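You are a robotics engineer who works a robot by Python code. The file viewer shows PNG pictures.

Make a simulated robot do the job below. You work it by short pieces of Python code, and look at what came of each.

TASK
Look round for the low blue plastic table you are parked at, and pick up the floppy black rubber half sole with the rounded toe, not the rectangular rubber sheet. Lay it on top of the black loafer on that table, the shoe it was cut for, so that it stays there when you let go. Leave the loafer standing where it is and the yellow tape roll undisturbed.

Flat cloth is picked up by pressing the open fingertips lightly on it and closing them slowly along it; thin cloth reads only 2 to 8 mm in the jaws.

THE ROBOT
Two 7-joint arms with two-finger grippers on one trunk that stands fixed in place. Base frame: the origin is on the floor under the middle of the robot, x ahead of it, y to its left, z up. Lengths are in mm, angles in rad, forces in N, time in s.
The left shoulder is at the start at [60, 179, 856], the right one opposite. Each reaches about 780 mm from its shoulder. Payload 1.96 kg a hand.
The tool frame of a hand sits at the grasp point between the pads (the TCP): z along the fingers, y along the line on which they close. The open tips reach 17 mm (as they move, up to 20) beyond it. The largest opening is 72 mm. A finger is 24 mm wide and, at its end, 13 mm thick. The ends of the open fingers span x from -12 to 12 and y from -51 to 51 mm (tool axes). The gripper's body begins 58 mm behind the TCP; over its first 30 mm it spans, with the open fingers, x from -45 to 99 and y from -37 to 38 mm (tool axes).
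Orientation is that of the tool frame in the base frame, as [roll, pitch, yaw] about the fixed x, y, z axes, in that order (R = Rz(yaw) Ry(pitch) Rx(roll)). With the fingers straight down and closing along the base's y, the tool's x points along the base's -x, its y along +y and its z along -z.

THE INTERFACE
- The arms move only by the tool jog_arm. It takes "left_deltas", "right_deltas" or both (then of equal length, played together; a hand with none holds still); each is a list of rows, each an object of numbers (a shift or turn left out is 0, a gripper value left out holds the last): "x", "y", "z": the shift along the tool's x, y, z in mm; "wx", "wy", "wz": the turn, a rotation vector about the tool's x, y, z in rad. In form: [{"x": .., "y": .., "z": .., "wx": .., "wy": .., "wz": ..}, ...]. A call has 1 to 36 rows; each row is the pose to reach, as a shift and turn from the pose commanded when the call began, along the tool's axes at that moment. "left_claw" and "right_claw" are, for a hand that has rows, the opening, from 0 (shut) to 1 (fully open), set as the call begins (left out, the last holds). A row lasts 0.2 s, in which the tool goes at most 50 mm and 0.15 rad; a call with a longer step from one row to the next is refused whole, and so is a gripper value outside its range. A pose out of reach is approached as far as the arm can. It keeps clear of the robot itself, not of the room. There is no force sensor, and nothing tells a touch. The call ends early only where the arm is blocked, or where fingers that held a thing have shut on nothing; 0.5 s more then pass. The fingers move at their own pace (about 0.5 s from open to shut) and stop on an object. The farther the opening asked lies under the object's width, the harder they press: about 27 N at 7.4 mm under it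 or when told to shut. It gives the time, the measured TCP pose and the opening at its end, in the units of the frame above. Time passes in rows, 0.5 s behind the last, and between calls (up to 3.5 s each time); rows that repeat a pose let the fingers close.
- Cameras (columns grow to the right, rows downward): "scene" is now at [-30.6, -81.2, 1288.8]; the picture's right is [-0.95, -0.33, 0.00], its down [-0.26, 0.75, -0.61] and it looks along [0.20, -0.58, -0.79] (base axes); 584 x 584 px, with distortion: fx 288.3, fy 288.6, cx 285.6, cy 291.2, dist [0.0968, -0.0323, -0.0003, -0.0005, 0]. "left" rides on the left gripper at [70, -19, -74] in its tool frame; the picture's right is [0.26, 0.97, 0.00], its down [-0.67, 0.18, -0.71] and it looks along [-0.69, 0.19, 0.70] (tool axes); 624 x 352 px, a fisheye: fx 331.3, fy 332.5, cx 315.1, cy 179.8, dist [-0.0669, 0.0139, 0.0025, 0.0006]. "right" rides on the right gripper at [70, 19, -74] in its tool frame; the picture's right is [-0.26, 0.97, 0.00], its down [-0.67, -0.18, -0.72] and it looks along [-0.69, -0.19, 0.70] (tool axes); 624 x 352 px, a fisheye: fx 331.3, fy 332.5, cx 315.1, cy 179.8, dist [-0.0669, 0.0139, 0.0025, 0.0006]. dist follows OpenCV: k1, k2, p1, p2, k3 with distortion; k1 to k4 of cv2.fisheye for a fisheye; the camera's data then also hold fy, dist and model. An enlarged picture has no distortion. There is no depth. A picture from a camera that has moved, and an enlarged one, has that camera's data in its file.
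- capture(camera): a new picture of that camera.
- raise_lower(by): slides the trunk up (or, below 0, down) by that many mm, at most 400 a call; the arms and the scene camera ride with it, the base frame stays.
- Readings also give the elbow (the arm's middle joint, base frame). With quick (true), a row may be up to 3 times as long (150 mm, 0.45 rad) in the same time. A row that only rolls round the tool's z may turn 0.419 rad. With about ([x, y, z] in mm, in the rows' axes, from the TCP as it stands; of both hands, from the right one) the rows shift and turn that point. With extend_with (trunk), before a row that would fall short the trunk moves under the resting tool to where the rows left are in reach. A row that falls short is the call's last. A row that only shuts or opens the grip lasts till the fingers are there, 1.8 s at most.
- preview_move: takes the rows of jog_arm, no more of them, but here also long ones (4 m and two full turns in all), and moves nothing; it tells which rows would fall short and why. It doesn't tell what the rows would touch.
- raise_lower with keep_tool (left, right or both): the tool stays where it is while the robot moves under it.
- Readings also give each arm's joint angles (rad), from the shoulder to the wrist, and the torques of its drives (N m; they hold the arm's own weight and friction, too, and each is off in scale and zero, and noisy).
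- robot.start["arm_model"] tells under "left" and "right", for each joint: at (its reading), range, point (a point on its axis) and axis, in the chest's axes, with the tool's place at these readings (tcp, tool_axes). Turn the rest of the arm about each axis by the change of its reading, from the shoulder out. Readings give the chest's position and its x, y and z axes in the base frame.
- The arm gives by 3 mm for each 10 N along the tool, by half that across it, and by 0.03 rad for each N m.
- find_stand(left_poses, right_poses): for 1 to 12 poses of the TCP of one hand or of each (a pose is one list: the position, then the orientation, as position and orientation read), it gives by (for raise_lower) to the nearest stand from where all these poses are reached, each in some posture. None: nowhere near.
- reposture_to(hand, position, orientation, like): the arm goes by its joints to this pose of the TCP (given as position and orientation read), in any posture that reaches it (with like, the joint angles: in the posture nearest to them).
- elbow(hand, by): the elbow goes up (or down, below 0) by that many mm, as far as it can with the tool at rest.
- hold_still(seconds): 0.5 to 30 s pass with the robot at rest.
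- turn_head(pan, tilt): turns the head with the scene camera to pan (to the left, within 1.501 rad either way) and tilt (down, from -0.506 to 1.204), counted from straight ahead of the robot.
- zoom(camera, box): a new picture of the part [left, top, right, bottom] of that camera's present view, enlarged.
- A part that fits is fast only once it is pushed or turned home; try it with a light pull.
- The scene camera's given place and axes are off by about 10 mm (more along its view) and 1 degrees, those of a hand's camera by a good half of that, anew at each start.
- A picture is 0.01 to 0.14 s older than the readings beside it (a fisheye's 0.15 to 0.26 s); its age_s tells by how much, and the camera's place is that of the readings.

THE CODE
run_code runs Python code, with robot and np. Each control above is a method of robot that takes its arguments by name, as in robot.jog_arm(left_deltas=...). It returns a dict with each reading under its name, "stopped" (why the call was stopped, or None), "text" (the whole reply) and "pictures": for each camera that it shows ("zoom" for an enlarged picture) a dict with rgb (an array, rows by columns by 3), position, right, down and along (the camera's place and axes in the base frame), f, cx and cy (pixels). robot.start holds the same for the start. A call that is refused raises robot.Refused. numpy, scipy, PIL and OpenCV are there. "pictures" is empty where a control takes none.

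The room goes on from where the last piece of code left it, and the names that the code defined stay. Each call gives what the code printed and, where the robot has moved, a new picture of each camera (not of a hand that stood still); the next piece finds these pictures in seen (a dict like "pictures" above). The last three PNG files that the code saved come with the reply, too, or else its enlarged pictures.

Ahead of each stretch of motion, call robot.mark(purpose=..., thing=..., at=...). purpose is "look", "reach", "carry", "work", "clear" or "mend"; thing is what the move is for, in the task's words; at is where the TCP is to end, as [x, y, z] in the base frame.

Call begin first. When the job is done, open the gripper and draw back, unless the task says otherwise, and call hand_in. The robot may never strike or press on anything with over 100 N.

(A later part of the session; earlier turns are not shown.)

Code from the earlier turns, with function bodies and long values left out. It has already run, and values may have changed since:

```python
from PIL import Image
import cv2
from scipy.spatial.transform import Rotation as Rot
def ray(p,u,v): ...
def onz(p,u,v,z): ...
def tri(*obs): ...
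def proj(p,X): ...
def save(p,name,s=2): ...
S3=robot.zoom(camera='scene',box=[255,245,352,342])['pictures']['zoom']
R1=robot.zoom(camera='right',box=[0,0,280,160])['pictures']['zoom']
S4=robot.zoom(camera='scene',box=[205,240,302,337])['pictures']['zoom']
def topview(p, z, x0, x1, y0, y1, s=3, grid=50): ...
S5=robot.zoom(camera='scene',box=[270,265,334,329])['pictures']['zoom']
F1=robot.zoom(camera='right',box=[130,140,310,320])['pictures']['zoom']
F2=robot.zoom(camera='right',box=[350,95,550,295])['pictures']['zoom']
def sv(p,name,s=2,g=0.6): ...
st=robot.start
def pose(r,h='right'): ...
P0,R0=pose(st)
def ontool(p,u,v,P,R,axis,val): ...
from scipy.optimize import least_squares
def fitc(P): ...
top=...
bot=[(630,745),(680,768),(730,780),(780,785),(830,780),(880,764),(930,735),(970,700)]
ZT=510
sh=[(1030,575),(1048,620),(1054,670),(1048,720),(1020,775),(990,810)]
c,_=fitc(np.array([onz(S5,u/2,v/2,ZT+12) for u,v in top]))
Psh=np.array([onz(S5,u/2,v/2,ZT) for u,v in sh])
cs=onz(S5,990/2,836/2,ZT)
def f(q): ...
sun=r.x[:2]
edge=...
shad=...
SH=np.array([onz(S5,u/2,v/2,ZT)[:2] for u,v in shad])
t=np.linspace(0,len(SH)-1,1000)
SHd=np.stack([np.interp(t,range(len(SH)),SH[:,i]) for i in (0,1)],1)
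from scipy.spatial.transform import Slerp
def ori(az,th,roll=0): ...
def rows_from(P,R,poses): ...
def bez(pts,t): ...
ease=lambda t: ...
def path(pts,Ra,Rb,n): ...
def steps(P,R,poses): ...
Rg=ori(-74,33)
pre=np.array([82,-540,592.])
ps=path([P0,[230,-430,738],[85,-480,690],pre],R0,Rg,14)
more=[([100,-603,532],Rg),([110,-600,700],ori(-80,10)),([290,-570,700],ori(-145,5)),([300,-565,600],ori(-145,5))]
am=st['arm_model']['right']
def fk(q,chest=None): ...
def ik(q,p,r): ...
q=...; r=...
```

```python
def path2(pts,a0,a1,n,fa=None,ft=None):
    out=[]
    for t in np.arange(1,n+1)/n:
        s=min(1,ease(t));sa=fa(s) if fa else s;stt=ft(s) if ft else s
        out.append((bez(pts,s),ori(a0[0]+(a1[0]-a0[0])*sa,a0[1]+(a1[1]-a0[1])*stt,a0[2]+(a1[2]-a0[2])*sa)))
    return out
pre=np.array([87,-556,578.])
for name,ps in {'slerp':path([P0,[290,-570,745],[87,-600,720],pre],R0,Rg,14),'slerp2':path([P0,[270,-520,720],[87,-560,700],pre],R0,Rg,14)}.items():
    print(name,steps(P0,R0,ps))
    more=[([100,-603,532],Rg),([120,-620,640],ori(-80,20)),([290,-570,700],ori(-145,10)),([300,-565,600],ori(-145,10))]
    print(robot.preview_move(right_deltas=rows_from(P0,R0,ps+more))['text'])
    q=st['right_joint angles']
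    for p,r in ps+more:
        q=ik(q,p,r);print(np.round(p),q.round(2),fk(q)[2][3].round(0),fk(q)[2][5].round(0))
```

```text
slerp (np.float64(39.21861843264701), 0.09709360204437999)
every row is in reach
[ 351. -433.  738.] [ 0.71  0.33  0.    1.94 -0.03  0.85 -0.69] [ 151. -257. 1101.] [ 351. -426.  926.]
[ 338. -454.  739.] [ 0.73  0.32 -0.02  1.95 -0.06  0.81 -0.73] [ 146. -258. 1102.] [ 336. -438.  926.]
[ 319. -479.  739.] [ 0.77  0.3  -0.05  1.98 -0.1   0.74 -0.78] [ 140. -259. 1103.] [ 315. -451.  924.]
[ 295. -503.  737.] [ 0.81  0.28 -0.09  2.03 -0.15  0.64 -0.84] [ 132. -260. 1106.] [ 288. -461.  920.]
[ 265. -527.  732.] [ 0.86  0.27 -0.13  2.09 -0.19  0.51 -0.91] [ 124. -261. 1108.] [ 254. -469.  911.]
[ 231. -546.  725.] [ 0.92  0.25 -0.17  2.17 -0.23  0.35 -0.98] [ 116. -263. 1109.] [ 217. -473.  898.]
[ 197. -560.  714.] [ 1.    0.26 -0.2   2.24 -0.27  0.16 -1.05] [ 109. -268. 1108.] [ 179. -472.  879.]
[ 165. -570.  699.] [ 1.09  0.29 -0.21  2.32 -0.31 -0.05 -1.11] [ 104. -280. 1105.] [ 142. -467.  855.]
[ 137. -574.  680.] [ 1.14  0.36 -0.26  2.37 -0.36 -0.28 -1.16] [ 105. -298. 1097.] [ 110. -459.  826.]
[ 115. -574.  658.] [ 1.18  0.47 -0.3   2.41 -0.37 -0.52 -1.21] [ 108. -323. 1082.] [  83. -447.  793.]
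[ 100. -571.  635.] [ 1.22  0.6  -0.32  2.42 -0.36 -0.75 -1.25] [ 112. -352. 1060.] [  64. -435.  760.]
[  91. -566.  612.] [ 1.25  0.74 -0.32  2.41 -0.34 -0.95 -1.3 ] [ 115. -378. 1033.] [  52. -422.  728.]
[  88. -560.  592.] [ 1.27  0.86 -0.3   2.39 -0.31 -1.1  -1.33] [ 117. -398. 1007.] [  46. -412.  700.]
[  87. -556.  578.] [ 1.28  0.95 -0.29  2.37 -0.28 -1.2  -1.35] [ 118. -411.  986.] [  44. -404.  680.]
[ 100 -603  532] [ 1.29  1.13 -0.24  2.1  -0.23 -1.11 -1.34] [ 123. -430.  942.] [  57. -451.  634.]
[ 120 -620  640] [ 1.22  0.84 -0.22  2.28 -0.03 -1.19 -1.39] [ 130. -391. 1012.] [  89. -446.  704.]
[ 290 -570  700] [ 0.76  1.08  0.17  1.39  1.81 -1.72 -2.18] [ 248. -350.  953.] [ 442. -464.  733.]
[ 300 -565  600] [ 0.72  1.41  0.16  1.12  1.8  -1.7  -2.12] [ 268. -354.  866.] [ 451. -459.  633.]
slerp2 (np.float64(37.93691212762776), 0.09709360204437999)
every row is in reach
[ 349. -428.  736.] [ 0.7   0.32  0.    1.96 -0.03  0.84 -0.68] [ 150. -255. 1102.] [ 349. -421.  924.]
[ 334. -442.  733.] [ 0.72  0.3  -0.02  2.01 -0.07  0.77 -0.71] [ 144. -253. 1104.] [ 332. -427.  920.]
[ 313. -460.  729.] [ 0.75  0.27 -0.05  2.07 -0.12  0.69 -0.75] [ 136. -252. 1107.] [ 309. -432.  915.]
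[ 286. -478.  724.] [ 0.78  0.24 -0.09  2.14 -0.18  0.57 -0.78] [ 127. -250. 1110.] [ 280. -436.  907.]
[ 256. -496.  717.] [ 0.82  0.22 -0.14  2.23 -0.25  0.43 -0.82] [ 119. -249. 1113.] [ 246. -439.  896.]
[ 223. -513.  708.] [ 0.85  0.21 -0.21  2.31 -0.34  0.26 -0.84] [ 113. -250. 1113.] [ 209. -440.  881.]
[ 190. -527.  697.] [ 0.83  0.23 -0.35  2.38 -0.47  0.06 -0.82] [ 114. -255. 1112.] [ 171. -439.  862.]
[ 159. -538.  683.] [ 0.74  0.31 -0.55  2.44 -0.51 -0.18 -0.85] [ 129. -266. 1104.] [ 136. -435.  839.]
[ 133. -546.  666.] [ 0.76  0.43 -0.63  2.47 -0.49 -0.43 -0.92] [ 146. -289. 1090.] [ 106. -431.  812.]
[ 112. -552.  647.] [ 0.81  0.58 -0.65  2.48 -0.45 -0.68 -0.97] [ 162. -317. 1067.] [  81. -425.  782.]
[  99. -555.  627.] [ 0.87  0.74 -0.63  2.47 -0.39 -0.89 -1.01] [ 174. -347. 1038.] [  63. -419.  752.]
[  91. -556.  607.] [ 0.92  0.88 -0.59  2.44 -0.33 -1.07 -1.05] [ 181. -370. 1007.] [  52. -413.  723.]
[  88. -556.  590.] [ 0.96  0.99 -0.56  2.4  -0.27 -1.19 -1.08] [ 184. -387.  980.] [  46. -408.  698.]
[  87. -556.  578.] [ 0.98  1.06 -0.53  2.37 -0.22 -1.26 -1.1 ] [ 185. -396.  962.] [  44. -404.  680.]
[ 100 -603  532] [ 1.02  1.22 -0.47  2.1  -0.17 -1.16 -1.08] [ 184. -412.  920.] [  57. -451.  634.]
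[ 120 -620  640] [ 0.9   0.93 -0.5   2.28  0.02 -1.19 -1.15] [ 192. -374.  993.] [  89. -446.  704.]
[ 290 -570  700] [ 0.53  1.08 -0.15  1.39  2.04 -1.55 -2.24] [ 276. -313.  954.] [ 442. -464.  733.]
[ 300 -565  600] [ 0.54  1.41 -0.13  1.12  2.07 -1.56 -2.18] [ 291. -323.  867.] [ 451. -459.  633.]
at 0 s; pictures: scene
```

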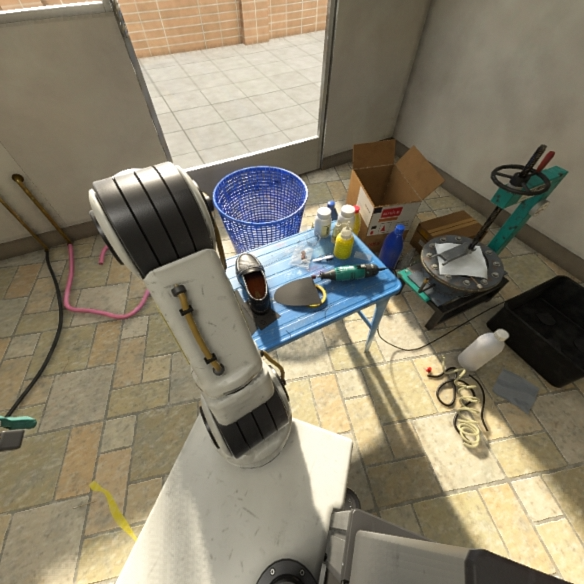

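```python
CP,CR=P0.copy(),R0.copy()
log=[]
def go(ps,claw=None):
    global CP,CR
    kw=dict(right_deltas=rows_from(CP,CR,ps))
    if claw is not None: kw['right_claw']=claw
    r=robot.jog_arm(**kw);log.append(r)
    CP,CR=np.array(ps[-1][0],float),ps[-1][1]
    P,R=pose(r)
    print('stopped',r['stopped'],'| pos',P,'err',(P-CP).round(1),Rot.from_matrix(R@CR.T).as_rotvec().round(4),'grip',r['right_grip_width'])
    print(' q',r['right_joint angles'],'tau',r['right_joint torques'],'chest',r['chest position'])
    return r
ps=path([P0,[280,-550,735],[87,-585,712],pre],R0,Rg,14)
robot.mark(purpose='reach',thing='black rubber half sole',at=[100,-600,535])
r=go(ps,0.55)
print(r['text'])
```

```text
stopped None | pos [  87.  -557.2  578.4] err [ 0.  -1.2  0.4] [ 0.002 -0.    -0.005] grip 40.2
 q [1.213, 0.956, -0.347, 2.374, -0.272, -1.206, -1.295] tau [0.61, -12.5, -2.13, -1.43, 0.38, -1.09, 0.02] chest [0.3, -0.4, 855.1]
time_s: 3.4
left_position: [427.2, -25.6, 748.1]
left_orientation: [3.141, -0.002, -3.139]
left_grip_width: 71.9
left_joint angles: [-0.48, 0.424, 0.03, 1.756, -0.014, 0.962, 0.518]
left_joint torques: [-0.6, -10.14, -0.04, -5.28, -0.01, -0.05, -0.03]
left_elbow: [184.8, 113.4, 1088.0]
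right_position: [87.0, -557.2, 578.4]
right_orientation: [-2.149, 0.001, -2.867]
right_grip_width: 40.2
right_joint angles: [1.213, 0.956, -0.347, 2.374, -0.272, -1.206, -1.295]
right_joint torques: [0.61, -12.5, -2.13, -1.43, 0.38, -1.09, 0.02]
right_elbow: [132.4, -408.6, 984.7]
right joints allow a turn about the tool's z of: [5.061, -2.967]
trunk travel left (down, up): [-401.0, 589.0]
chest position: [0.3, -0.4, 855.1]
chest axes: [[1.0, 0.0, -0.0008], [0.0, 1.0, 0.0015], [0.0008, -0.0015, 1.0]]
head pan, tilt: [-1.239, 0.911]
at 3 s; pictures: scene, right
```

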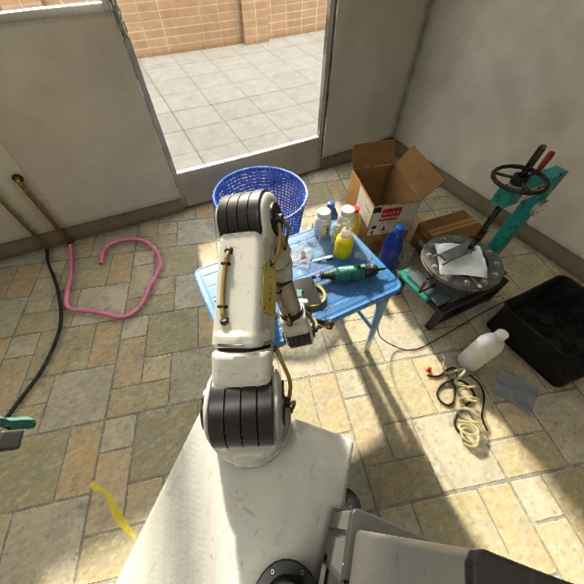

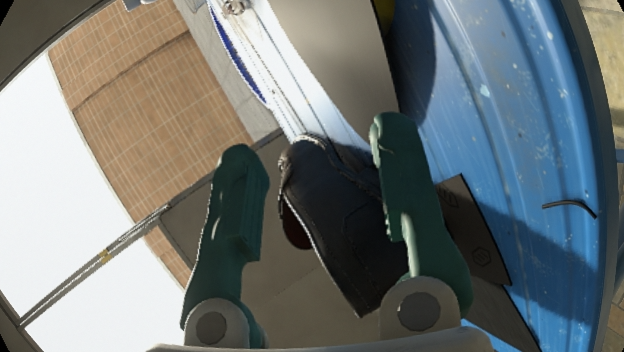

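```python
r1=r;P1,Rr1=pose(r)
A0=seen['right']
A1=robot.zoom(camera='right',box=[270,0,520,250])['pictures']['zoom']
A2=robot.zoom(camera='right',box=[380,110,620,350])['pictures']['zoom']
SA=robot.zoom(camera='scene',box=[255,255,352,352])['pictures']['zoom']
sv(A1,'a.png',2,0.7);sv(A2,'b.png',2,0.7);sv(SA,'c.png',2,0.8)
for p in (A1,A2):print(p['f'],p['cx'],p['cy'],p['position'])
```

```text
609.6 94.9 464.8 [   0.7 -506.6  602.7]
394.6 -79.3 183.6 [   0.7 -506.6  602.7]
at 3 s; pictures: a.png, b.png, c.png
```

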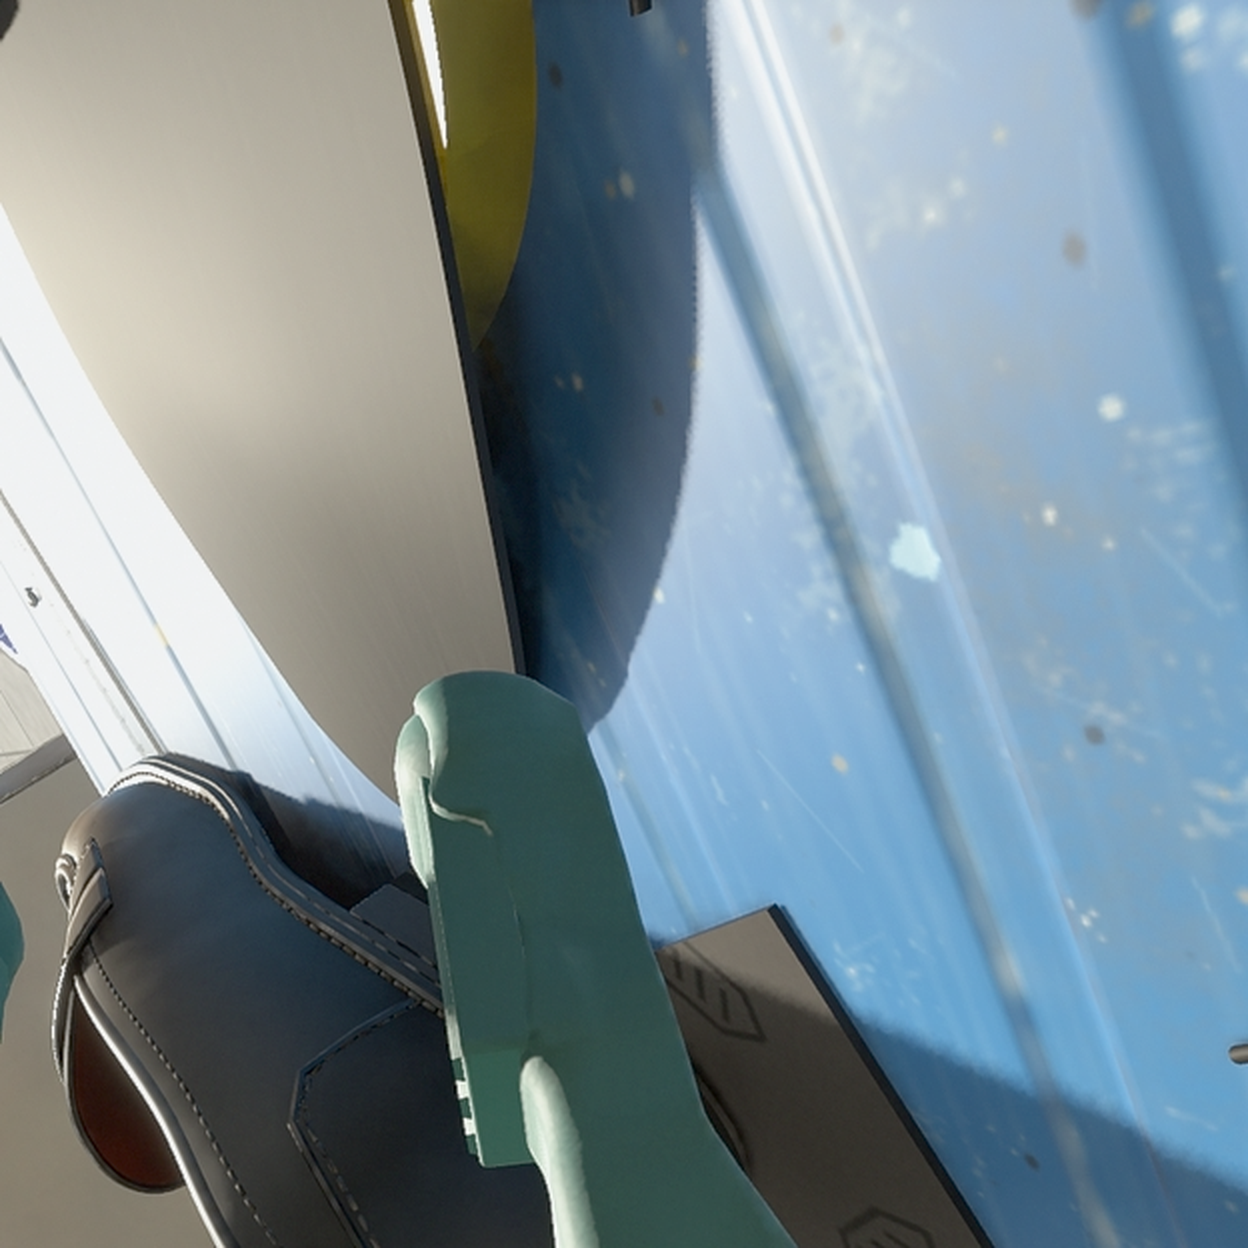

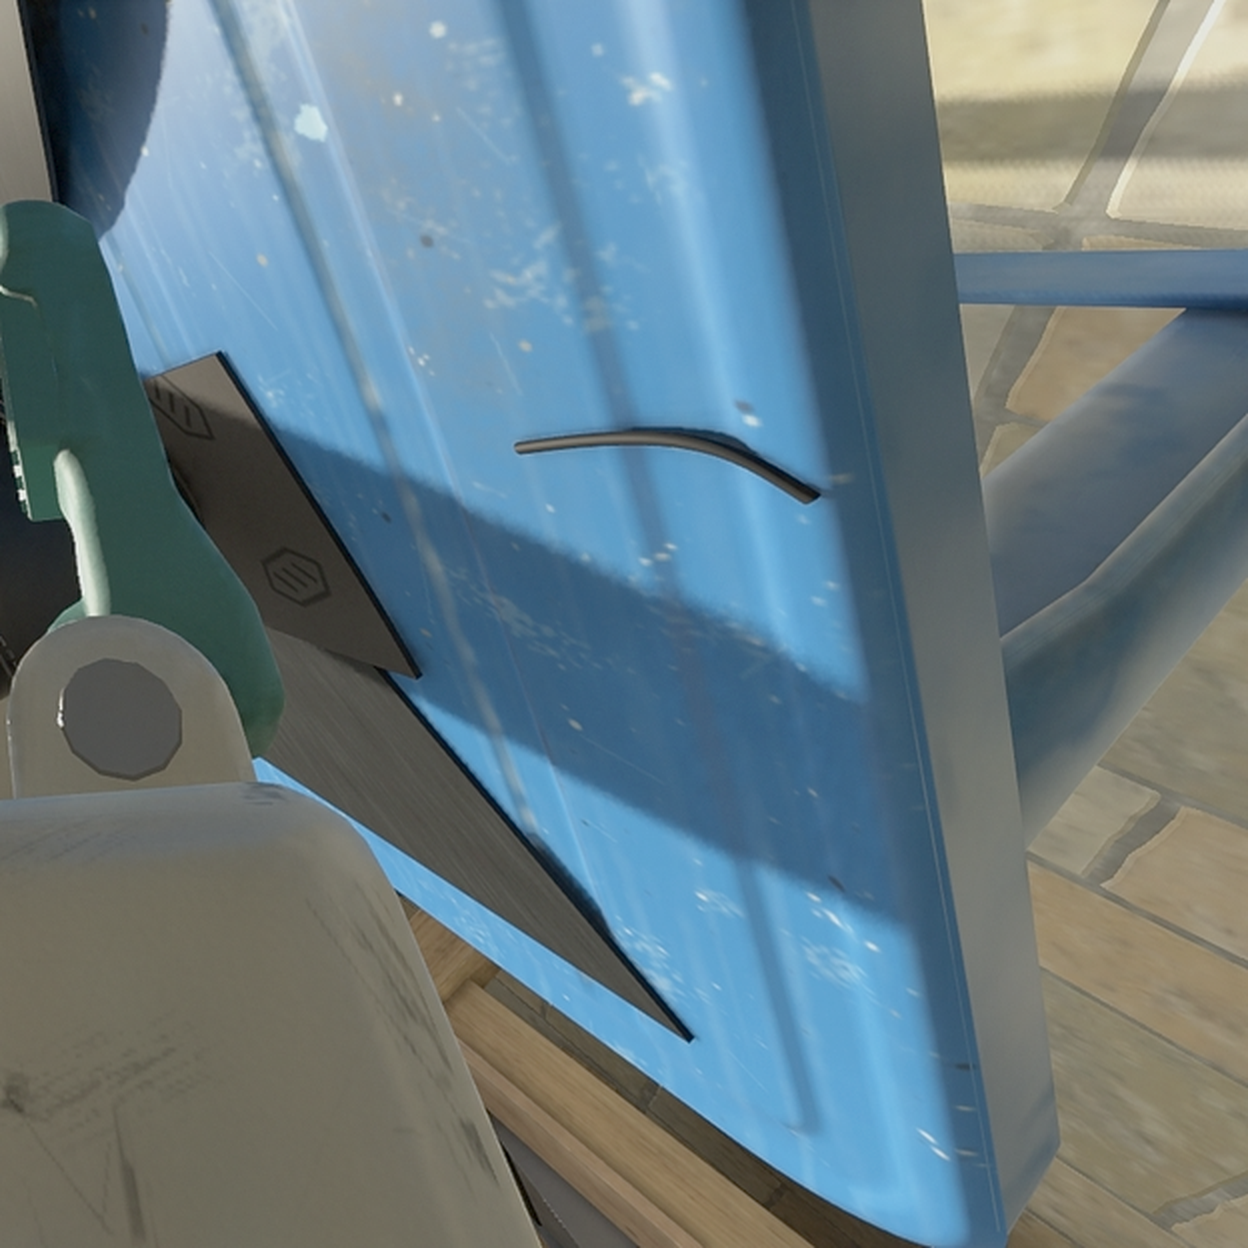

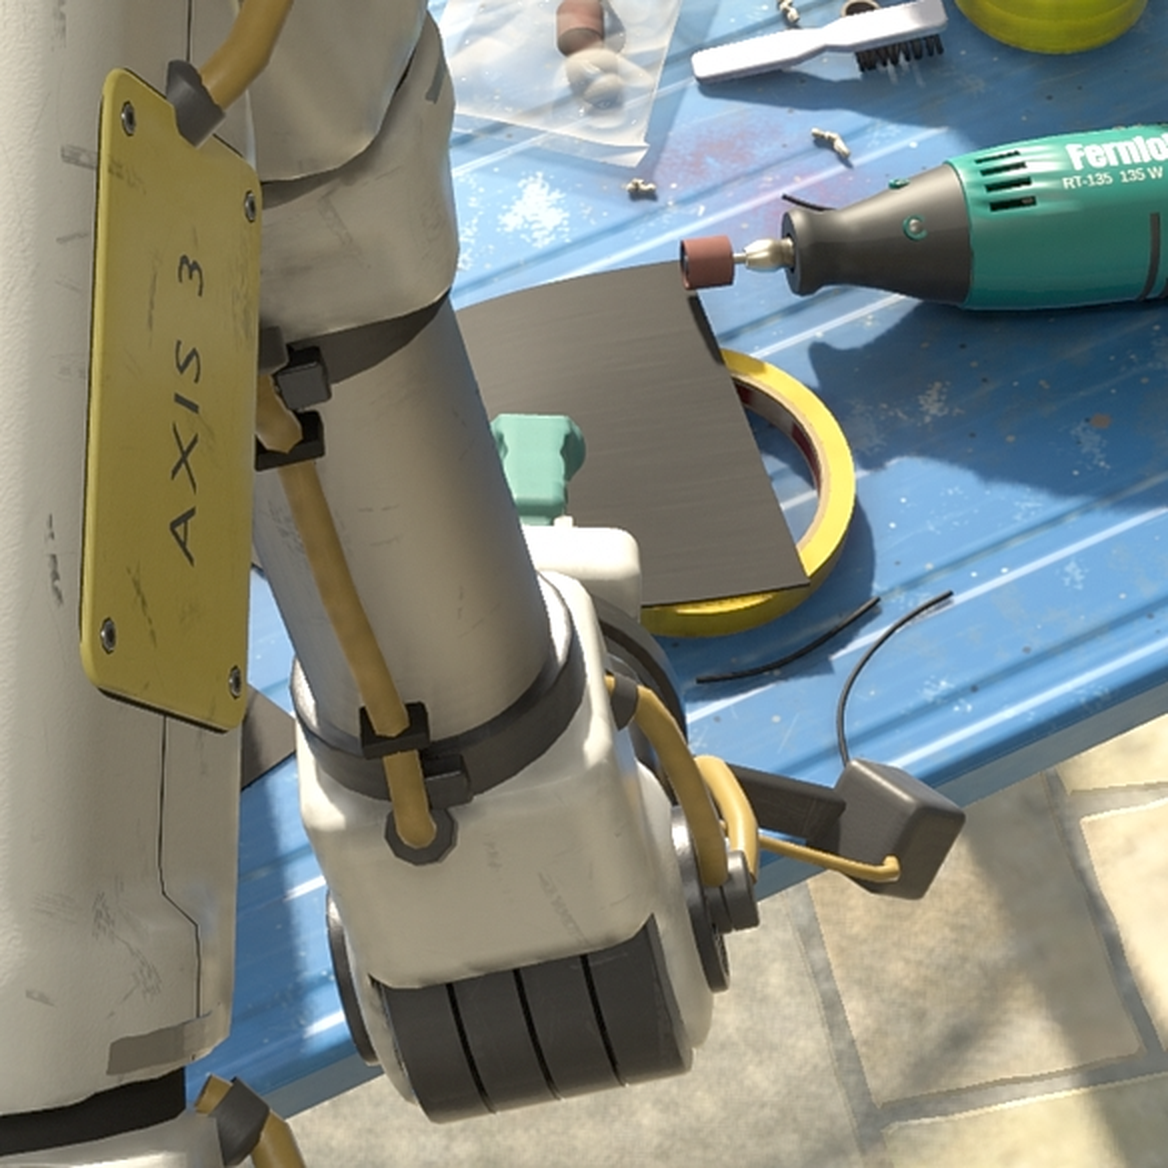

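```python
F3=robot.zoom(camera='right',box=[130,135,346,351])['pictures']['zoom']
F4=robot.zoom(camera='right',box=[300,105,540,345])['pictures']['zoom']
F5=robot.zoom(camera='right',box=[130,100,520,351])['pictures']['zoom']
sv(F3,'a.png',2,0.5);sv(F4,'b.png',2,0.5);sv(F5,'c.png',2,0.5)
for p in (F3,F4,F5):print(p['f'],p['cx'],p['cy'],p['position'])
print(Rr1.T@(F3['position']-P1),Rr1.T@np.stack([F3['right'],F3['down'],F3['along']],1))
print(R0.T@(F1['position']-P0),R0.T@np.stack([F1['right'],F1['down'],F1['along']],1))
```

```text
739.8 546.1 117.7 [   0.7 -506.6  602.7]
609.9 30.9 182.2 [   0.7 -506.6  602.7]
392.1 289.4 230.2 [   0.7 -506.6  602.7]
[ 69.322  18.999 -73.702] [[-0.261 -0.675 -0.69 ]
 [ 0.965 -0.182 -0.187]
 [ 0.001 -0.715  0.699]]
[ 70.456  18.515 -74.248] [[-0.261 -0.674 -0.691]
 [ 0.965 -0.183 -0.186]
 [-0.001 -0.715  0.699]]
at 3 s; pictures: a.png, b.png, c.png
```

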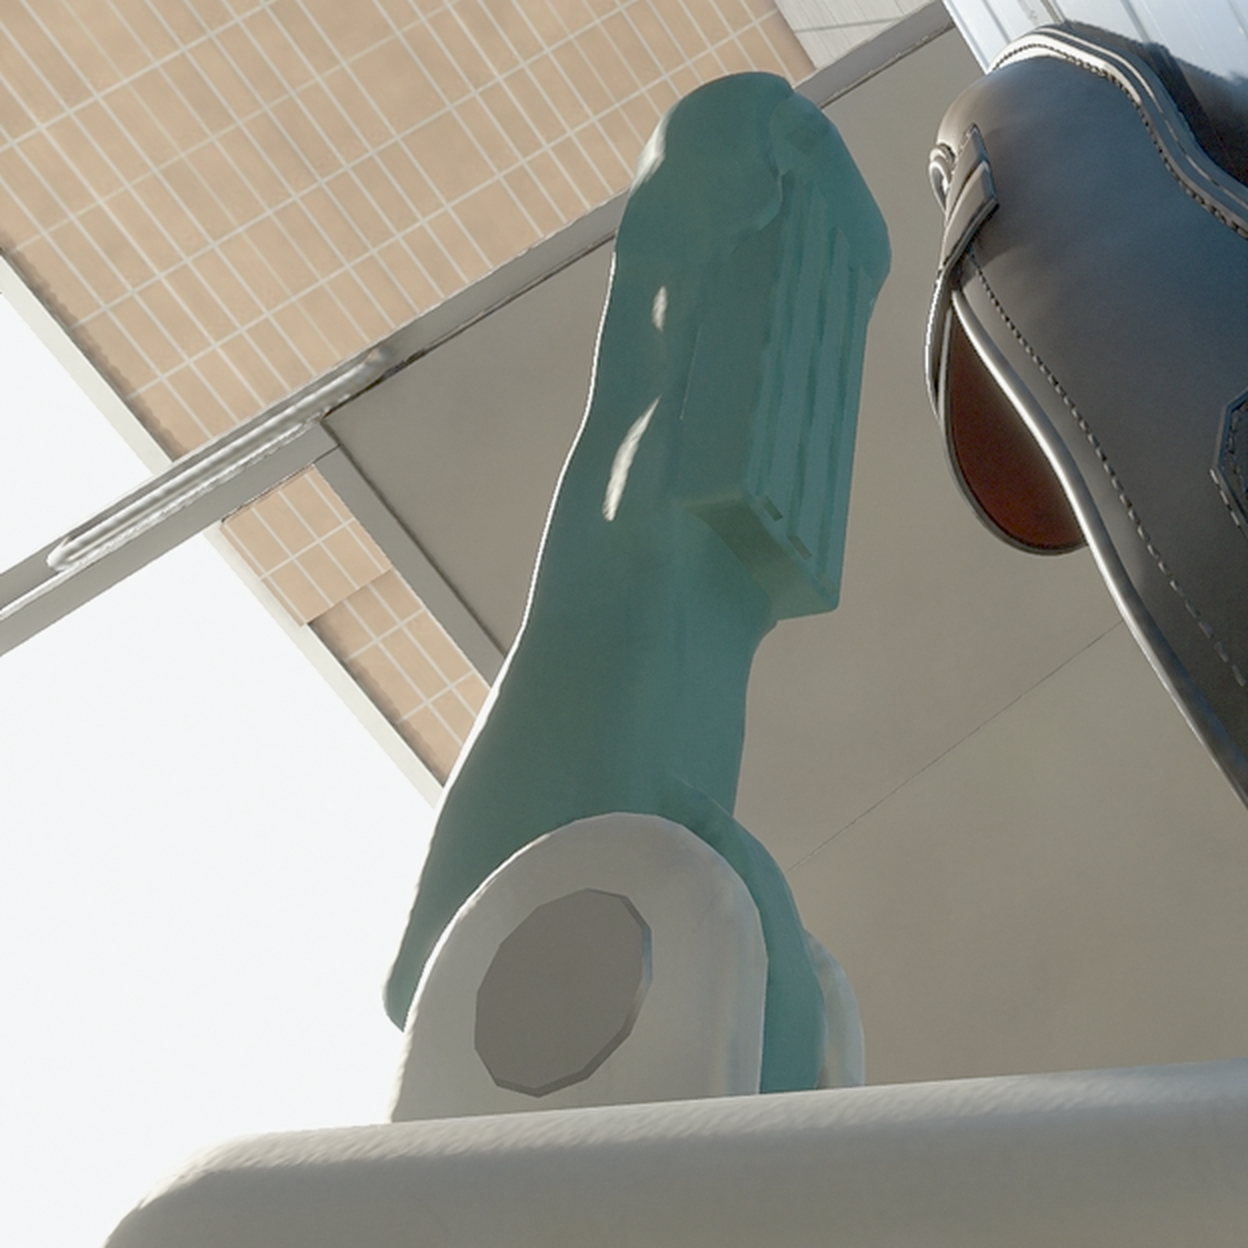

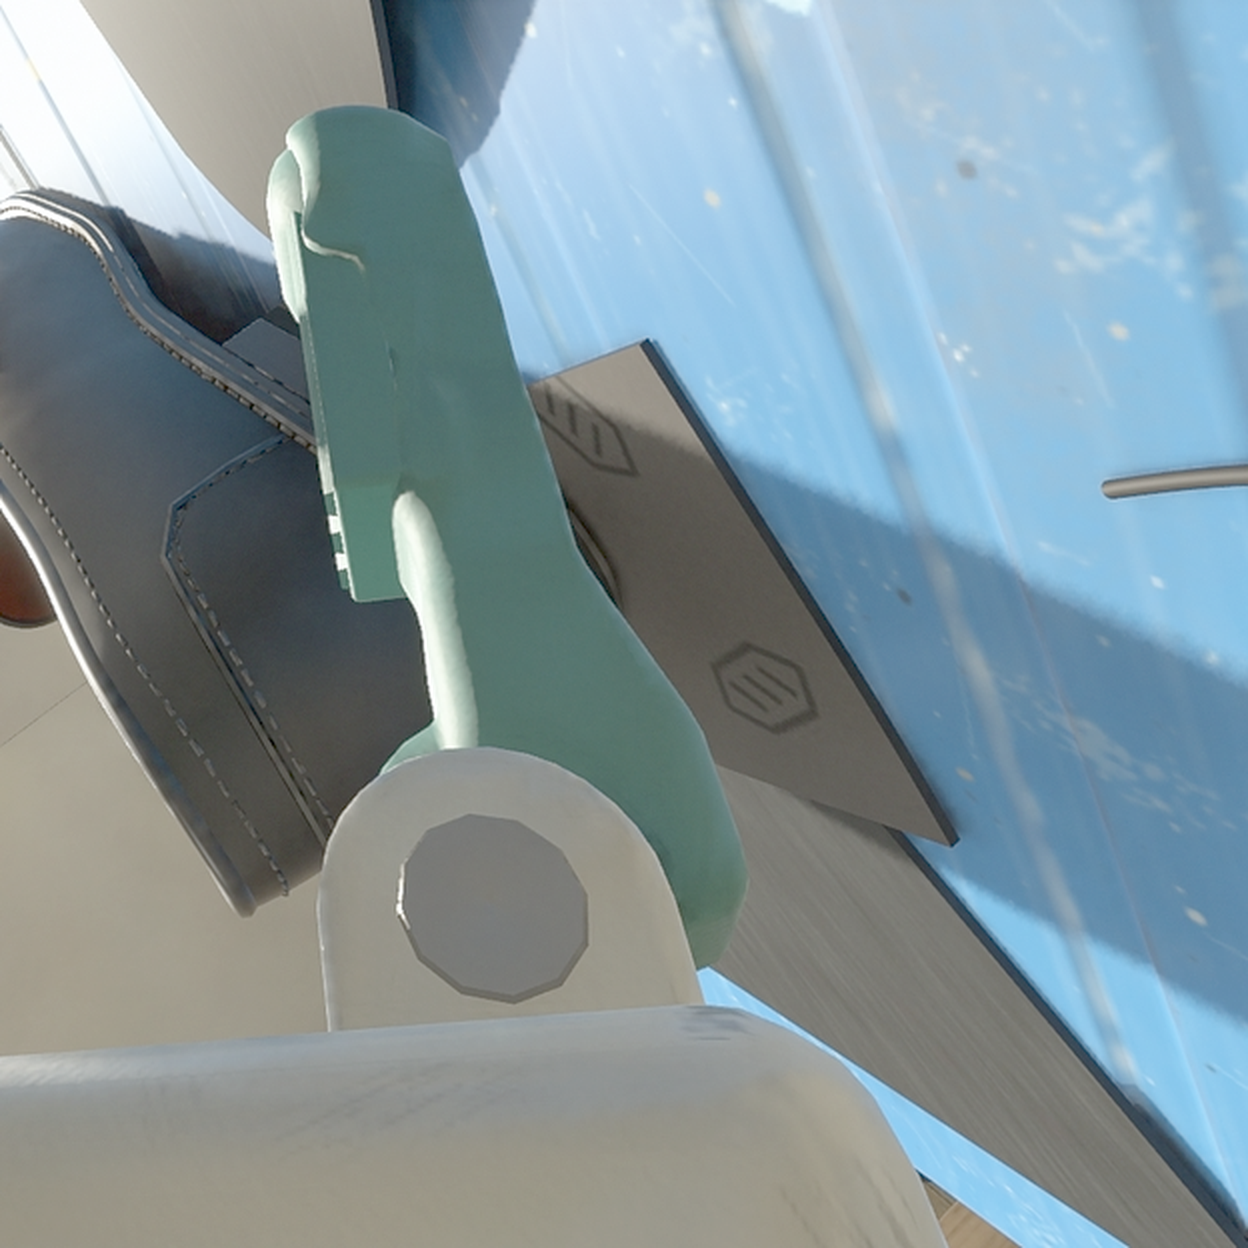

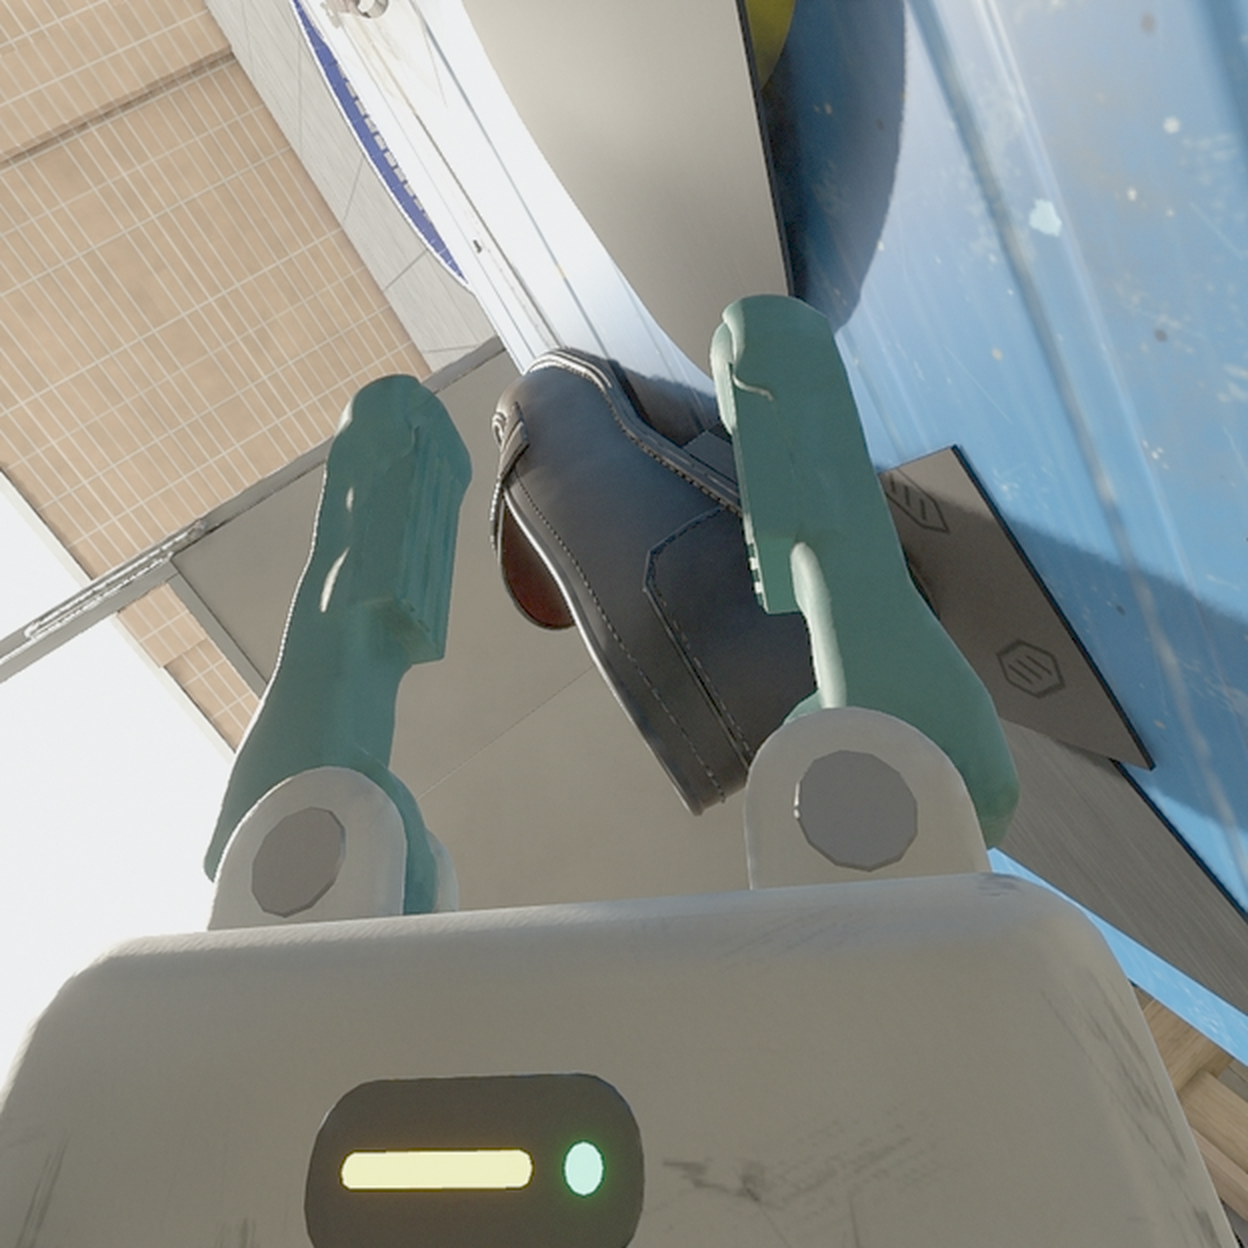

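```python
views={'S3':(S3,'s',2),'S4':(S4,'s',2),'S5':(S5,'s',2),'R1':(R1,0,2),'F1':(F1,0,1.5),'F2':(F2,0,1.5),'A1':(A1,1,2),'A2':(A2,1,2),'F3':(F3,1,2),'F4':(F4,1,2)}
CT=np.array([70,18.8,-74.]);CRt=Rot.from_matrix(np.array([[-0.261,-0.6745,-0.6905],[0.965,-0.1825,-0.1865],[0,-0.715,0.699]])).as_matrix()
def camR(p):return np.stack([p['right'],p['down'],p['along']],1)
def corr(p,kind,x):
    q=dict(p);R=camR(p)
    if kind=='s':
        q['position']=p['position']+R@x[0:3];R2=R@Rot.from_rotvec(x[3:6]).as_matrix()
    else:
        Rt=R@CRt.T
        q['position']=p['position']+Rt@x[6:9];R2=R@Rot.from_rotvec(x[9:12]).as_matrix()
    q['right'],q['down'],q['along']=R2.T;return q
def toolcam(p,x):
    q=dict(p);q['position']=CT+x[6:9];q['right'],q['down'],q['along']=(CRt@Rot.from_rotvec(x[9:12]).as_matrix()).T;return q
feat={'sheetA':(2,{'S4':(916,915),'R1':(553,68),'A1':(772,906)}),
'sheetB':(2,{'S4':(673,1089),'R1':(917,249),'A2':(416,678)}),
'logo':(2,{'S4':(696,992),'R1':(840,327),'A2':(296,577)}),
'blob':(0,{'S5':(524,999),'A1':(914,551)}),
'w1':(1,{'S4':(968,1088),'A2':(516,447)}),
'w2':(1,{'S3':(425,1118),'A2':(815,497)}),
'screw':(2,{'S4':(805,186),'R1':(455,912),'A1':(32,596)}),
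'ysp':(0,{'S4':(850,404),'A1':(161,637)}),
'd1':(0,{'S5':(364,972),'A1':(840,764)}),
'd2':(0,{'S5':(580,795),'A1':(627,184)}),
'd3':(0,{'S5':(441,846),'A1':(659,596)}),
'd4':(0,{'S5':(577,850),'A1':(657,405)}),
'd5':(0,{'S5':(628,773),'A1':(555,75)}),
'spot':(0,{'S4':(432,599),'R1':(868,903)}),
'screw2':(2,{'S4':(1122,18),'R1':(60,792)}),
'rect':(2,{'S4':(385,590),'R1':(891,932)}),
'dk':(0,{'S4':(835,1041),'R1':(724,44),'A1':(1031,1161)}),
}
fobs=[('F1',-1,0,[(541,456),(631,559),(512,182),None]),('F2',1,0,[(230,479),(237,594),(257,233),(270,876)]),('F3',-1,1,[(747,499),(836,609),(787,172),(560,990)]),('F4',1,1,[(337,490),(354,600),(300,213),(495,904)])]
def fpt(g,side,ang,xx,n,u):
    return np.array([xx,side*(g[0]+n*np.cos(ang)+u*np.sin(ang)),g[1]+u*np.cos(ang)-n*np.sin(ang)])
def solve():
    names=list(feat)
    def res(x,verbose=False):
        out=[x[0:3]/[7,7,12],x[3:6]/0.012,x[6:9]/4,x[9:12]/0.007]
        zt=x[12];g=x[13:24];cc={k:corr(v[0],v[1],x) for k,v in views.items()}
        for i,nm in enumerate(names):
            X=x[24+3*i:27+3*i];h,ob=feat[nm]
            if h is not None: out.append([(X[2]-zt-h)/(0.3 if h==0 else 1)])
            for vn,uv in ob.items():
                o,d=ray(cc[vn],uv[0]/views[vn][2],uv[1]/views[vn][2]);e=np.cross(X-o,d)
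                out.append(e/(0.4 if views[vn][1]=='s' else 0.15+0.002*np.linalg.norm(X-o)))
                if verbose and np.linalg.norm(e)>0.8:print(nm,vn,np.linalg.norm(e).round(2))
        for vn,side,k,uvs in fobs:
            tc=toolcam(views[vn][0],x);a=g[2+k]
            Ps=[fpt(g,side,a,g[4],g[5],g[6]),fpt(g,side,a,-g[4],g[5],g[6]),fpt(g,side,a,g[4],g[5],g[7]),fpt(g,side,a,g[8],0,0)]
            for P,uv in zip(Ps,uvs):
                if uv is None:continue
                o,d=ray(tc,uv[0]/views[vn][2],uv[1]/views[vn][2]);e=np.cross(P-o,d);out.append(e/0.25)
                if verbose and np.linalg.norm(e)>0.4:print(vn,uv,np.linalg.norm(e).round(2))
        out.append([(fpt(g,1,g[2],0,g[5]-0.5,g[9])[1]-36)/0.7,(fpt(g,1,g[3],0,g[5]-0.5,g[9])[1]-20.1)/0.7,(g[9]-g[7]-5)/5,g[10]])
        return np.concatenate(out)
    x0=np.r_[np.zeros(12),510,21,-53,0.3,0.05,7,-4,26,52,14,57,0]
    for nm in names:
        vn,uv=next(iter(feat[nm][1].items()));x0=np.r_[x0,onz(views[vn][0],uv[0]/views[vn][2],uv[1]/views[vn][2],510)]
    s=least_squares(res,x0,x_scale='jac');res(s.x,True)
    sd=np.sqrt(np.diag(np.linalg.inv(s.jac.T@s.jac)))
    print('cost',s.cost);print(s.x[:13]);print(sd[:13]);print('finger',s.x[13:24])
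    return s.x
X=solve()
tc=toolcam(F4,X)
for uv in [(287,140),(300,120),(325,107),(360,105),(395,110),(420,124),(447,141),(458,165),(480,235),(575,545)]:
    o,d=ray(tc,uv[0]/2,uv[1]/2);print(uv,[(o+d*(xx-o[0])/d[0]).round(1) for xx in (11,7)])
```

```text
sheetA R1 1.56
sheetB A2 1.37
blob S5 1.6
blob A1 2.11
w1 S4 1.15
w1 A2 1.51
w2 S3 1.88
w2 A2 2.11
screw R1 2.56
screw A1 2.87
ysp S4 0.92
ysp A1 3.39
d1 S5 1.07
d1 A1 1.89
d2 S5 4.99
d2 A1 8.01
d3 S5 1.72
d3 A1 2.52
d4 S5 2.46
d4 A1 3.17
d5 S5 5.37
d5 A1 7.77
spot R1 0.99
screw2 R1 4.89
rect R1 1.72
dk R1 0.86
dk A1 0.84
F1 (541, 456) 0.46
F1 (512, 182) 0.5
F2 (230, 479) 0.66
F2 (257, 233) 0.5
F3 (747, 499) 0.53
F3 (787, 172) 0.42
cost 726.7027517782998
[ -7.712 -30.09  -19.268  -0.041   0.013   0.025  -0.856   1.206   0.61
   0.001  -0.019  -0.003 504.062]
[4.731 4.617 3.257 0.005 0.004 0.004 1.88  0.531 0.964 0.003 0.003 0.002
 0.895]
finger [ 23.311 -50.938   0.309   0.051   6.74   -5.31   25.715  52.94    6.46
  59.409  -0.   ]
(287, 140) [array([11. , 20.6,  6. ]), array([ 7. , 20.6, 11.5])]
(300, 120) [array([11. , 21.8,  8.3]), array([ 7. , 22. , 13.9])]
(325, 107) [array([11. , 23.9,  9.3]), array([ 7. , 24.2, 15. ])]
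(360, 105) [array([11. , 26.6,  8.5]), array([ 7. , 27. , 14.1])]
(395, 110) [array([11. , 29. ,  6.9]), array([ 7. , 29.6, 12.4])]
(420, 124) [array([11. , 30.4,  4.5]), array([ 7. , 31.1,  9.8])]
(447, 141) [array([11. , 31.9,  1.7]), array([ 7. , 32.7,  6.9])]
(458, 165) [array([11. , 32. , -1.3]), array([ 7. , 32.9,  3.7])]
(480, 235) [array([11. , 31.9, -9.1]), array([ 7. , 32.7, -4.7])]
(575, 545) [array([ 11. ,  31.2, -34.6]), array([  7. ,  32. , -31.9])]
at 3 s; pictures: none, as the robot has not moved
```

```python
bad={k:feat.pop(k) for k in ['d2','d3','d4','d5']}
X=solve()
zt=X[12]
a=topview(corr(S5,'s',X),zt,30,170,-640,-500,6,20);b=topview(corr(A1,1,X),zt,30,170,-640,-500,6,20)
Image.fromarray((255*(np.hstack([a,b])/255.)**0.7).astype(np.uint8)).save('a.png')
```

```text
F2 (230, 479) 0.6
cost 12.790448173510523
[ -4.654  -0.531   6.223  -0.014   0.002   0.014   0.238  -0.024   0.553
  -0.005  -0.003   0.001 501.783]
[4.679 4.615 3.599 0.005 0.005 0.004 1.904 0.523 1.009 0.003 0.003 0.002
 1.041]
finger [ 22.862 -51.779   0.306   0.051   6.781  -4.89   26.447  53.729   8.186
  60.181  -0.   ]
at 3 s; pictures: a.png
```

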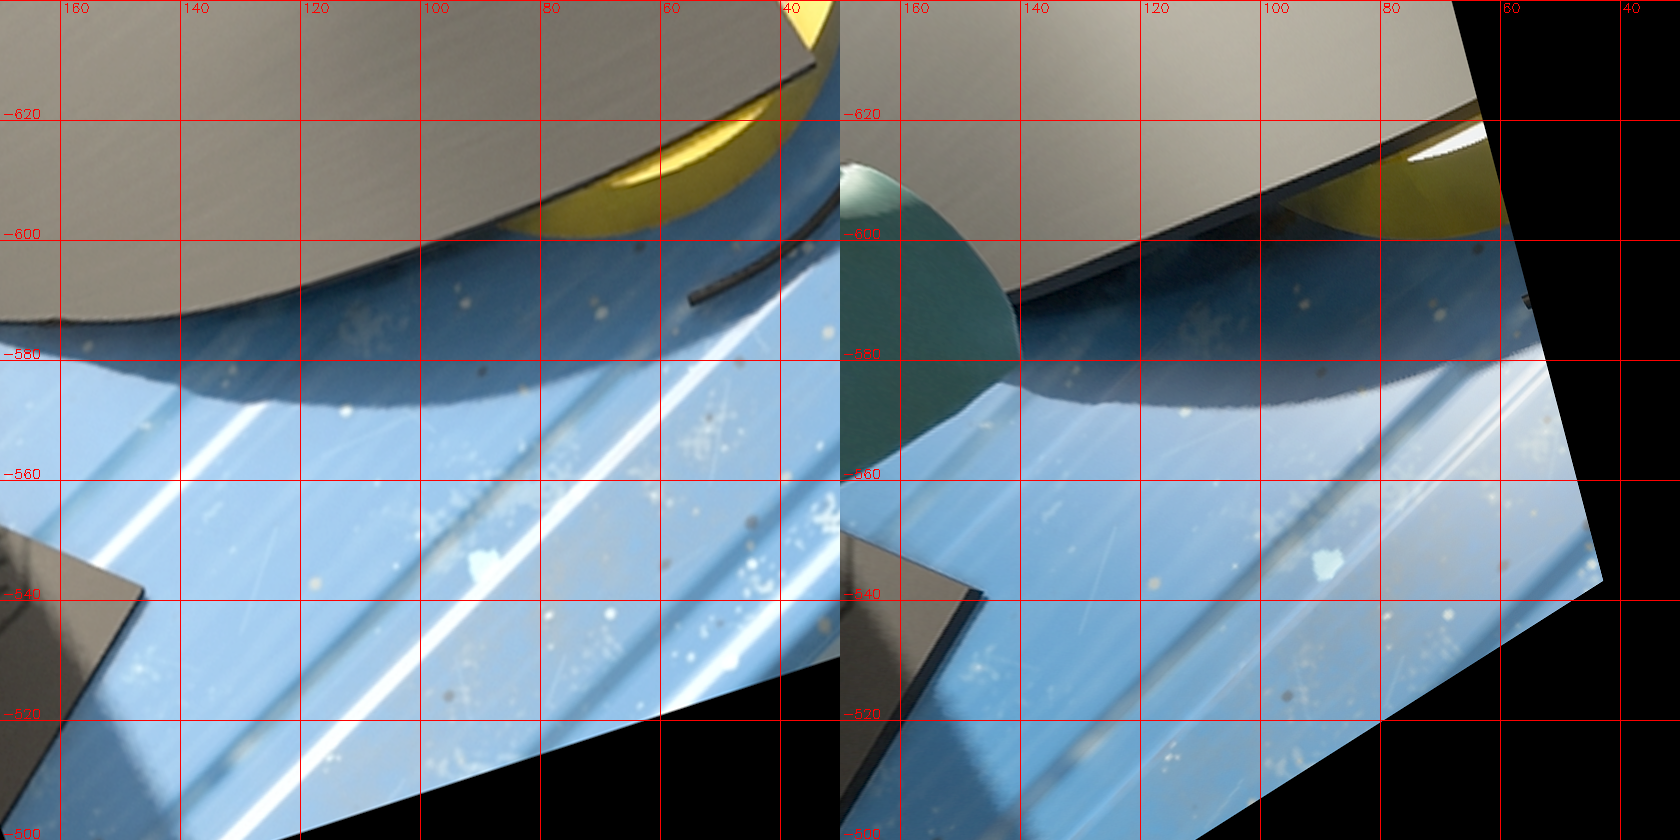

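```python
s5=corr(S5,'s',X);a1=corr(A1,1,X);s4=corr(S4,'s',X);rr=corr(R1,0,X);f4=corr(F4,1,X);f3=corr(F3,1,X)
def curve_tri(pa,ptsa,pb,ptsb,sa=2,sb=2,zr=(498,530)):
    B=np.array(ptsb,float)/sb;t=np.linspace(0,len(B)-1,2000);Bd=np.stack([np.interp(t,range(len(B)),B[:,i]) for i in (0,1)],1)
    out=[]
    for u,v in ptsa:
        zs=np.arange(*zr,0.1);Ps=np.array([onz(pa,u/sa,v/sa,z) for z in zs]);uv=proj(pb,Ps)
        d=np.linalg.norm(uv[:,None]-Bd[None],axis=2).min(1);out.append(Ps[d.argmin()])
    return np.array(out)
ea=[(407,0),(428,100),(448,200),(467,300),(476,345),(498,480),(512,570),(524,660)]
E=curve_tri(a1,ea,s5,edge);print(np.c_[E,E[:,2]-zt].round(1))
tb=np.array([onz(a1,u/2,v/2,zt) for u,v in [(532,0),(536,70),(534,140),(524,215),(507,290),(478,345)]]+[onz(s5,u/2,v/2,zt) for u,v in bot]);print(fitc(tb))
for h in (11,12,13):print(fitc(np.array([onz(s5,u/2,v/2,zt+h) for u,v in top])))
TC=fitc(np.array([onz(s5,u/2,v/2,zt+12) for u,v in top]))[0]
hs=[0.4,.5,.9,3.5,6.3,8.4,9.8,11.1,12.2,13.1,13.8,14.5,14.7,14.2,13.1]
for (u,v),h in zip(edge,hs):
    p=onz(s5,u/2,v/2,zt+max(0,h-1.1));print(p.round(1),round(np.hypot(*(p[:2]-TC[:2]))-TC[2],1))
tc=toolcam(F4,X)
for uv in [(287,140),(300,120),(325,107),(360,105),(395,110),(420,124),(447,141),(458,165),(480,235),(575,545)]:
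    o,d=ray(tc,uv[0]/2,uv[1]/2);print(uv,[(o+d*(xx-o[0])/d[0]).round(1) for xx in (11,7,5)])
# upper finger tip seen by the scene camera
sa=corr(SA,'s',X)
for uv in [(500,414),(535,414),(567,416),(585,440),(570,482),(562,515)]:
    print(uv,[ontool(sa,uv[0]/2,uv[1]/2,P1,Rr1,1,yy).round(1) for yy in (-22,-27)])
print('strap R',tri((s4,718/2,383/2),(a1,110/2,902/2)))
print('tongue R',tri((s4,680/2,364/2),(a1,76/2,978/2),(rr,495/2,805/2)))
print('tongue L',tri((s4,445/2,418/2),(rr,738/2,940/2)))
print('heel',tri((s4,655/2,725/2),(f4,243/2,912/2)))
```

```text
[[  57.  -609.4  511.6    9.8]
 [  64.5 -605.4  511.9   10.1]
 [  72.7 -601.6  512.    10.2]
 [  82.  -597.8  511.8   10. ]
 [  86.7 -596.1  511.5    9.7]
 [ 101.9 -590.8  511.1    9.3]
 [ 114.5 -587.6  510.     8.2]
 [ 130.9 -585.2  507.5    5.7]]
(array([  74.102, -645.11 ,   44.978]), np.float64(0.6142957784479961))
(array([  73.658, -646.577,   45.733]), np.float64(0.7450233046243966))
(array([  73.53 , -645.848,   45.674]), np.float64(0.7440575160789606))
(array([  73.402, -645.118,   45.614]), np.float64(0.7430917259197685))
[ 182.2 -588.5  501.8] 77.2
[ 171.9 -586.6  501.8] 69.2
[ 162.3 -586.3  501.8] 61.2
[ 152.4 -585.1  504.2] 53.9
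[ 142.6 -583.8  507. ] 47.2
[ 133.2 -583.8  509.1] 40.5
[ 124.2 -584.6  510.5] 33.8
[ 115.4 -586.1  511.8] 27.3
[ 106.8 -587.9  512.9] 21.2
[  96.7 -590.8  513.8] 14.1
[  86.7 -594.   514.5] 7.8
[  73.5 -598.9  515.2] 1.2
[  60.6 -604.8  515.4] -2.6
[  47.8 -611.8  514.9] -3.0
[  33.5 -620.   513.8] 2.0
(287, 140) [array([11. , 20.8,  5.9]), array([ 7. , 20.9, 11.2]), array([ 5. , 21. , 13.9])]
(300, 120) [array([11. , 22.1,  8.1]), array([ 7. , 22.3, 13.6]), array([ 5. , 22.4, 16.4])]
(325, 107) [array([11. , 24.2,  9.1]), array([ 7. , 24.6, 14.7]), array([ 5. , 24.8, 17.4])]
(360, 105) [array([11. , 26.9,  8.3]), array([ 7. , 27.4, 13.9]), array([ 5. , 27.7, 16.6])]
(395, 110) [array([11. , 29.3,  6.7]), array([ 7. , 30. , 12.1]), array([ 5. , 30.3, 14.8])]
(420, 124) [array([11. , 30.7,  4.3]), array([ 7. , 31.5,  9.5]), array([ 5. , 31.9, 12.2])]
(447, 141) [array([11. , 32.1,  1.6]), array([ 7. , 33. ,  6.6]), array([ 5. , 33.5,  9.2])]
(458, 165) [array([11. , 32.3, -1.4]), array([ 7. , 33.2,  3.4]), array([ 5. , 33.6,  5.9])]
(480, 235) [array([11. , 32. , -9.2]), array([ 7. , 32.9, -4.9]), array([ 5. , 33.4, -2.7])]
(575, 545) [array([ 11. ,  31.1, -34.8]), array([  7. ,  31.9, -32.2]), array([  5. ,  32.4, -30.9])]
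(500, 414) [array([-15.1, -22. ,  60. ]), array([-15.1, -27. ,  45.9])]
(535, 414) [array([ -6. , -22. ,  60.8]), array([ -6.2, -27. ,  46.8])]
(567, 416) [array([  2.3, -22. ,  60.1]), array([  1.9, -27. ,  46. ])]
(585, 440) [array([  6.7, -22. ,  42.3]), array([  6.2, -27. ,  28.6])]
(570, 482) [array([  2.4, -22. ,  11.7]), array([  2.1, -27. ,  -1.6])]
(562, 515) [array([  0.2, -22. , -10.9]), array([ -0.1, -27. , -23.8])]
strap R (array([ 243.816, -660.724,  550.326]), [0.12365268348621399, 0.12365268348629391])
tongue R (array([ 250.641, -652.076,  566.703]), [0.8164224607520745, 0.36533271628488084, 0.5844017405082135])
tongue L (array([ 303.004, -612.9  ,  566.699]), [0.5909886588381242, 0.5909886588382676])
heel (array([ 206.409, -524.461,  585.109]), [0.740764981048994, 0.7407649810489052])
at 3 s; pictures: none, as the robot has not moved
```

```python
np.set_printoptions(precision=4,suppress=True)
for p in (S3,SA,seen['scene']):print({a:b for a,b in p.items() if a!='rgb'})
s3=corr(S3,'s',X)
print(onz(s3,809/2,705/2,515),onz(sa,808/2,584/2,515))
SB=robot.zoom(camera='scene',box=[285,280,325,320])['pictures']['zoom']
sb=corr(SB,'s',X)
im=cv2.resize(SB['rgb'],None,fx=2,fy=2,interpolation=cv2.INTER_CUBIC)
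for pt in [(7,-31.5,9.5),(-7,-31.5,9.5),(12,-27,4),(-12,-27,4),(7,-32,-32),(-7,-32,-32),(0,-24.6,17)]:
    u,v=proj(sb,P1+Rr1@np.array(pt))[0]*2;cv2.circle(im,(int(u),int(v)),4,(255,0,0),-1)
Image.fromarray(im).save('a.png')
print(proj(sa,a1['position'])*2)
a=topview(s5,zt,60,140,-625,-565,10,20);b=topview(a1,zt,60,140,-625,-565,10,20)
Image.fromarray((255*(np.hstack([a,b])/255.)**0.55).astype(np.uint8)).save('b.png')
```

```text
{'position': array([ -30.6,  -81.2, 1288.8]), 'right': array([-0.9454, -0.3258,  0.001 ]), 'down': array([-0.2583,  0.7478, -0.6117]), 'along': array([ 0.1985, -0.5786, -0.7911]), 'f': 1741.2, 'cx': 184.5, 'cy': 278.0, 'age_s': 0.051}
{'position': array([ -31.5,  -81.6, 1288.6]), 'right': array([-0.9455, -0.3256,  0.0003]), 'down': array([-0.2577,  0.748 , -0.6116]), 'along': array([ 0.1989, -0.5783, -0.7912]), 'f': 1742.6, 'cx': 184.6, 'cy': 218.1, 'age_s': 0.041}
{'position': array([ -31.5,  -81.6, 1288.6]), 'right': array([-0.9455, -0.3256,  0.0003]), 'down': array([-0.2577,  0.748 , -0.6116]), 'along': array([ 0.1989, -0.5783, -0.7912]), 'f': 288.3, 'cx': 285.6, 'cy': 291.2, 'fy': 288.6, 'dist': array([ 0.0968, -0.0323, -0.0003, -0.0005,  0.    ]), 'model': 'radial', 'age_s': 0.041}
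[  33.3304 -619.8381  515.    ] [  33.2955 -619.9541  515.    ]
[[864.0314 793.0589]]
at 3 s; pictures: a.png, b.png
```

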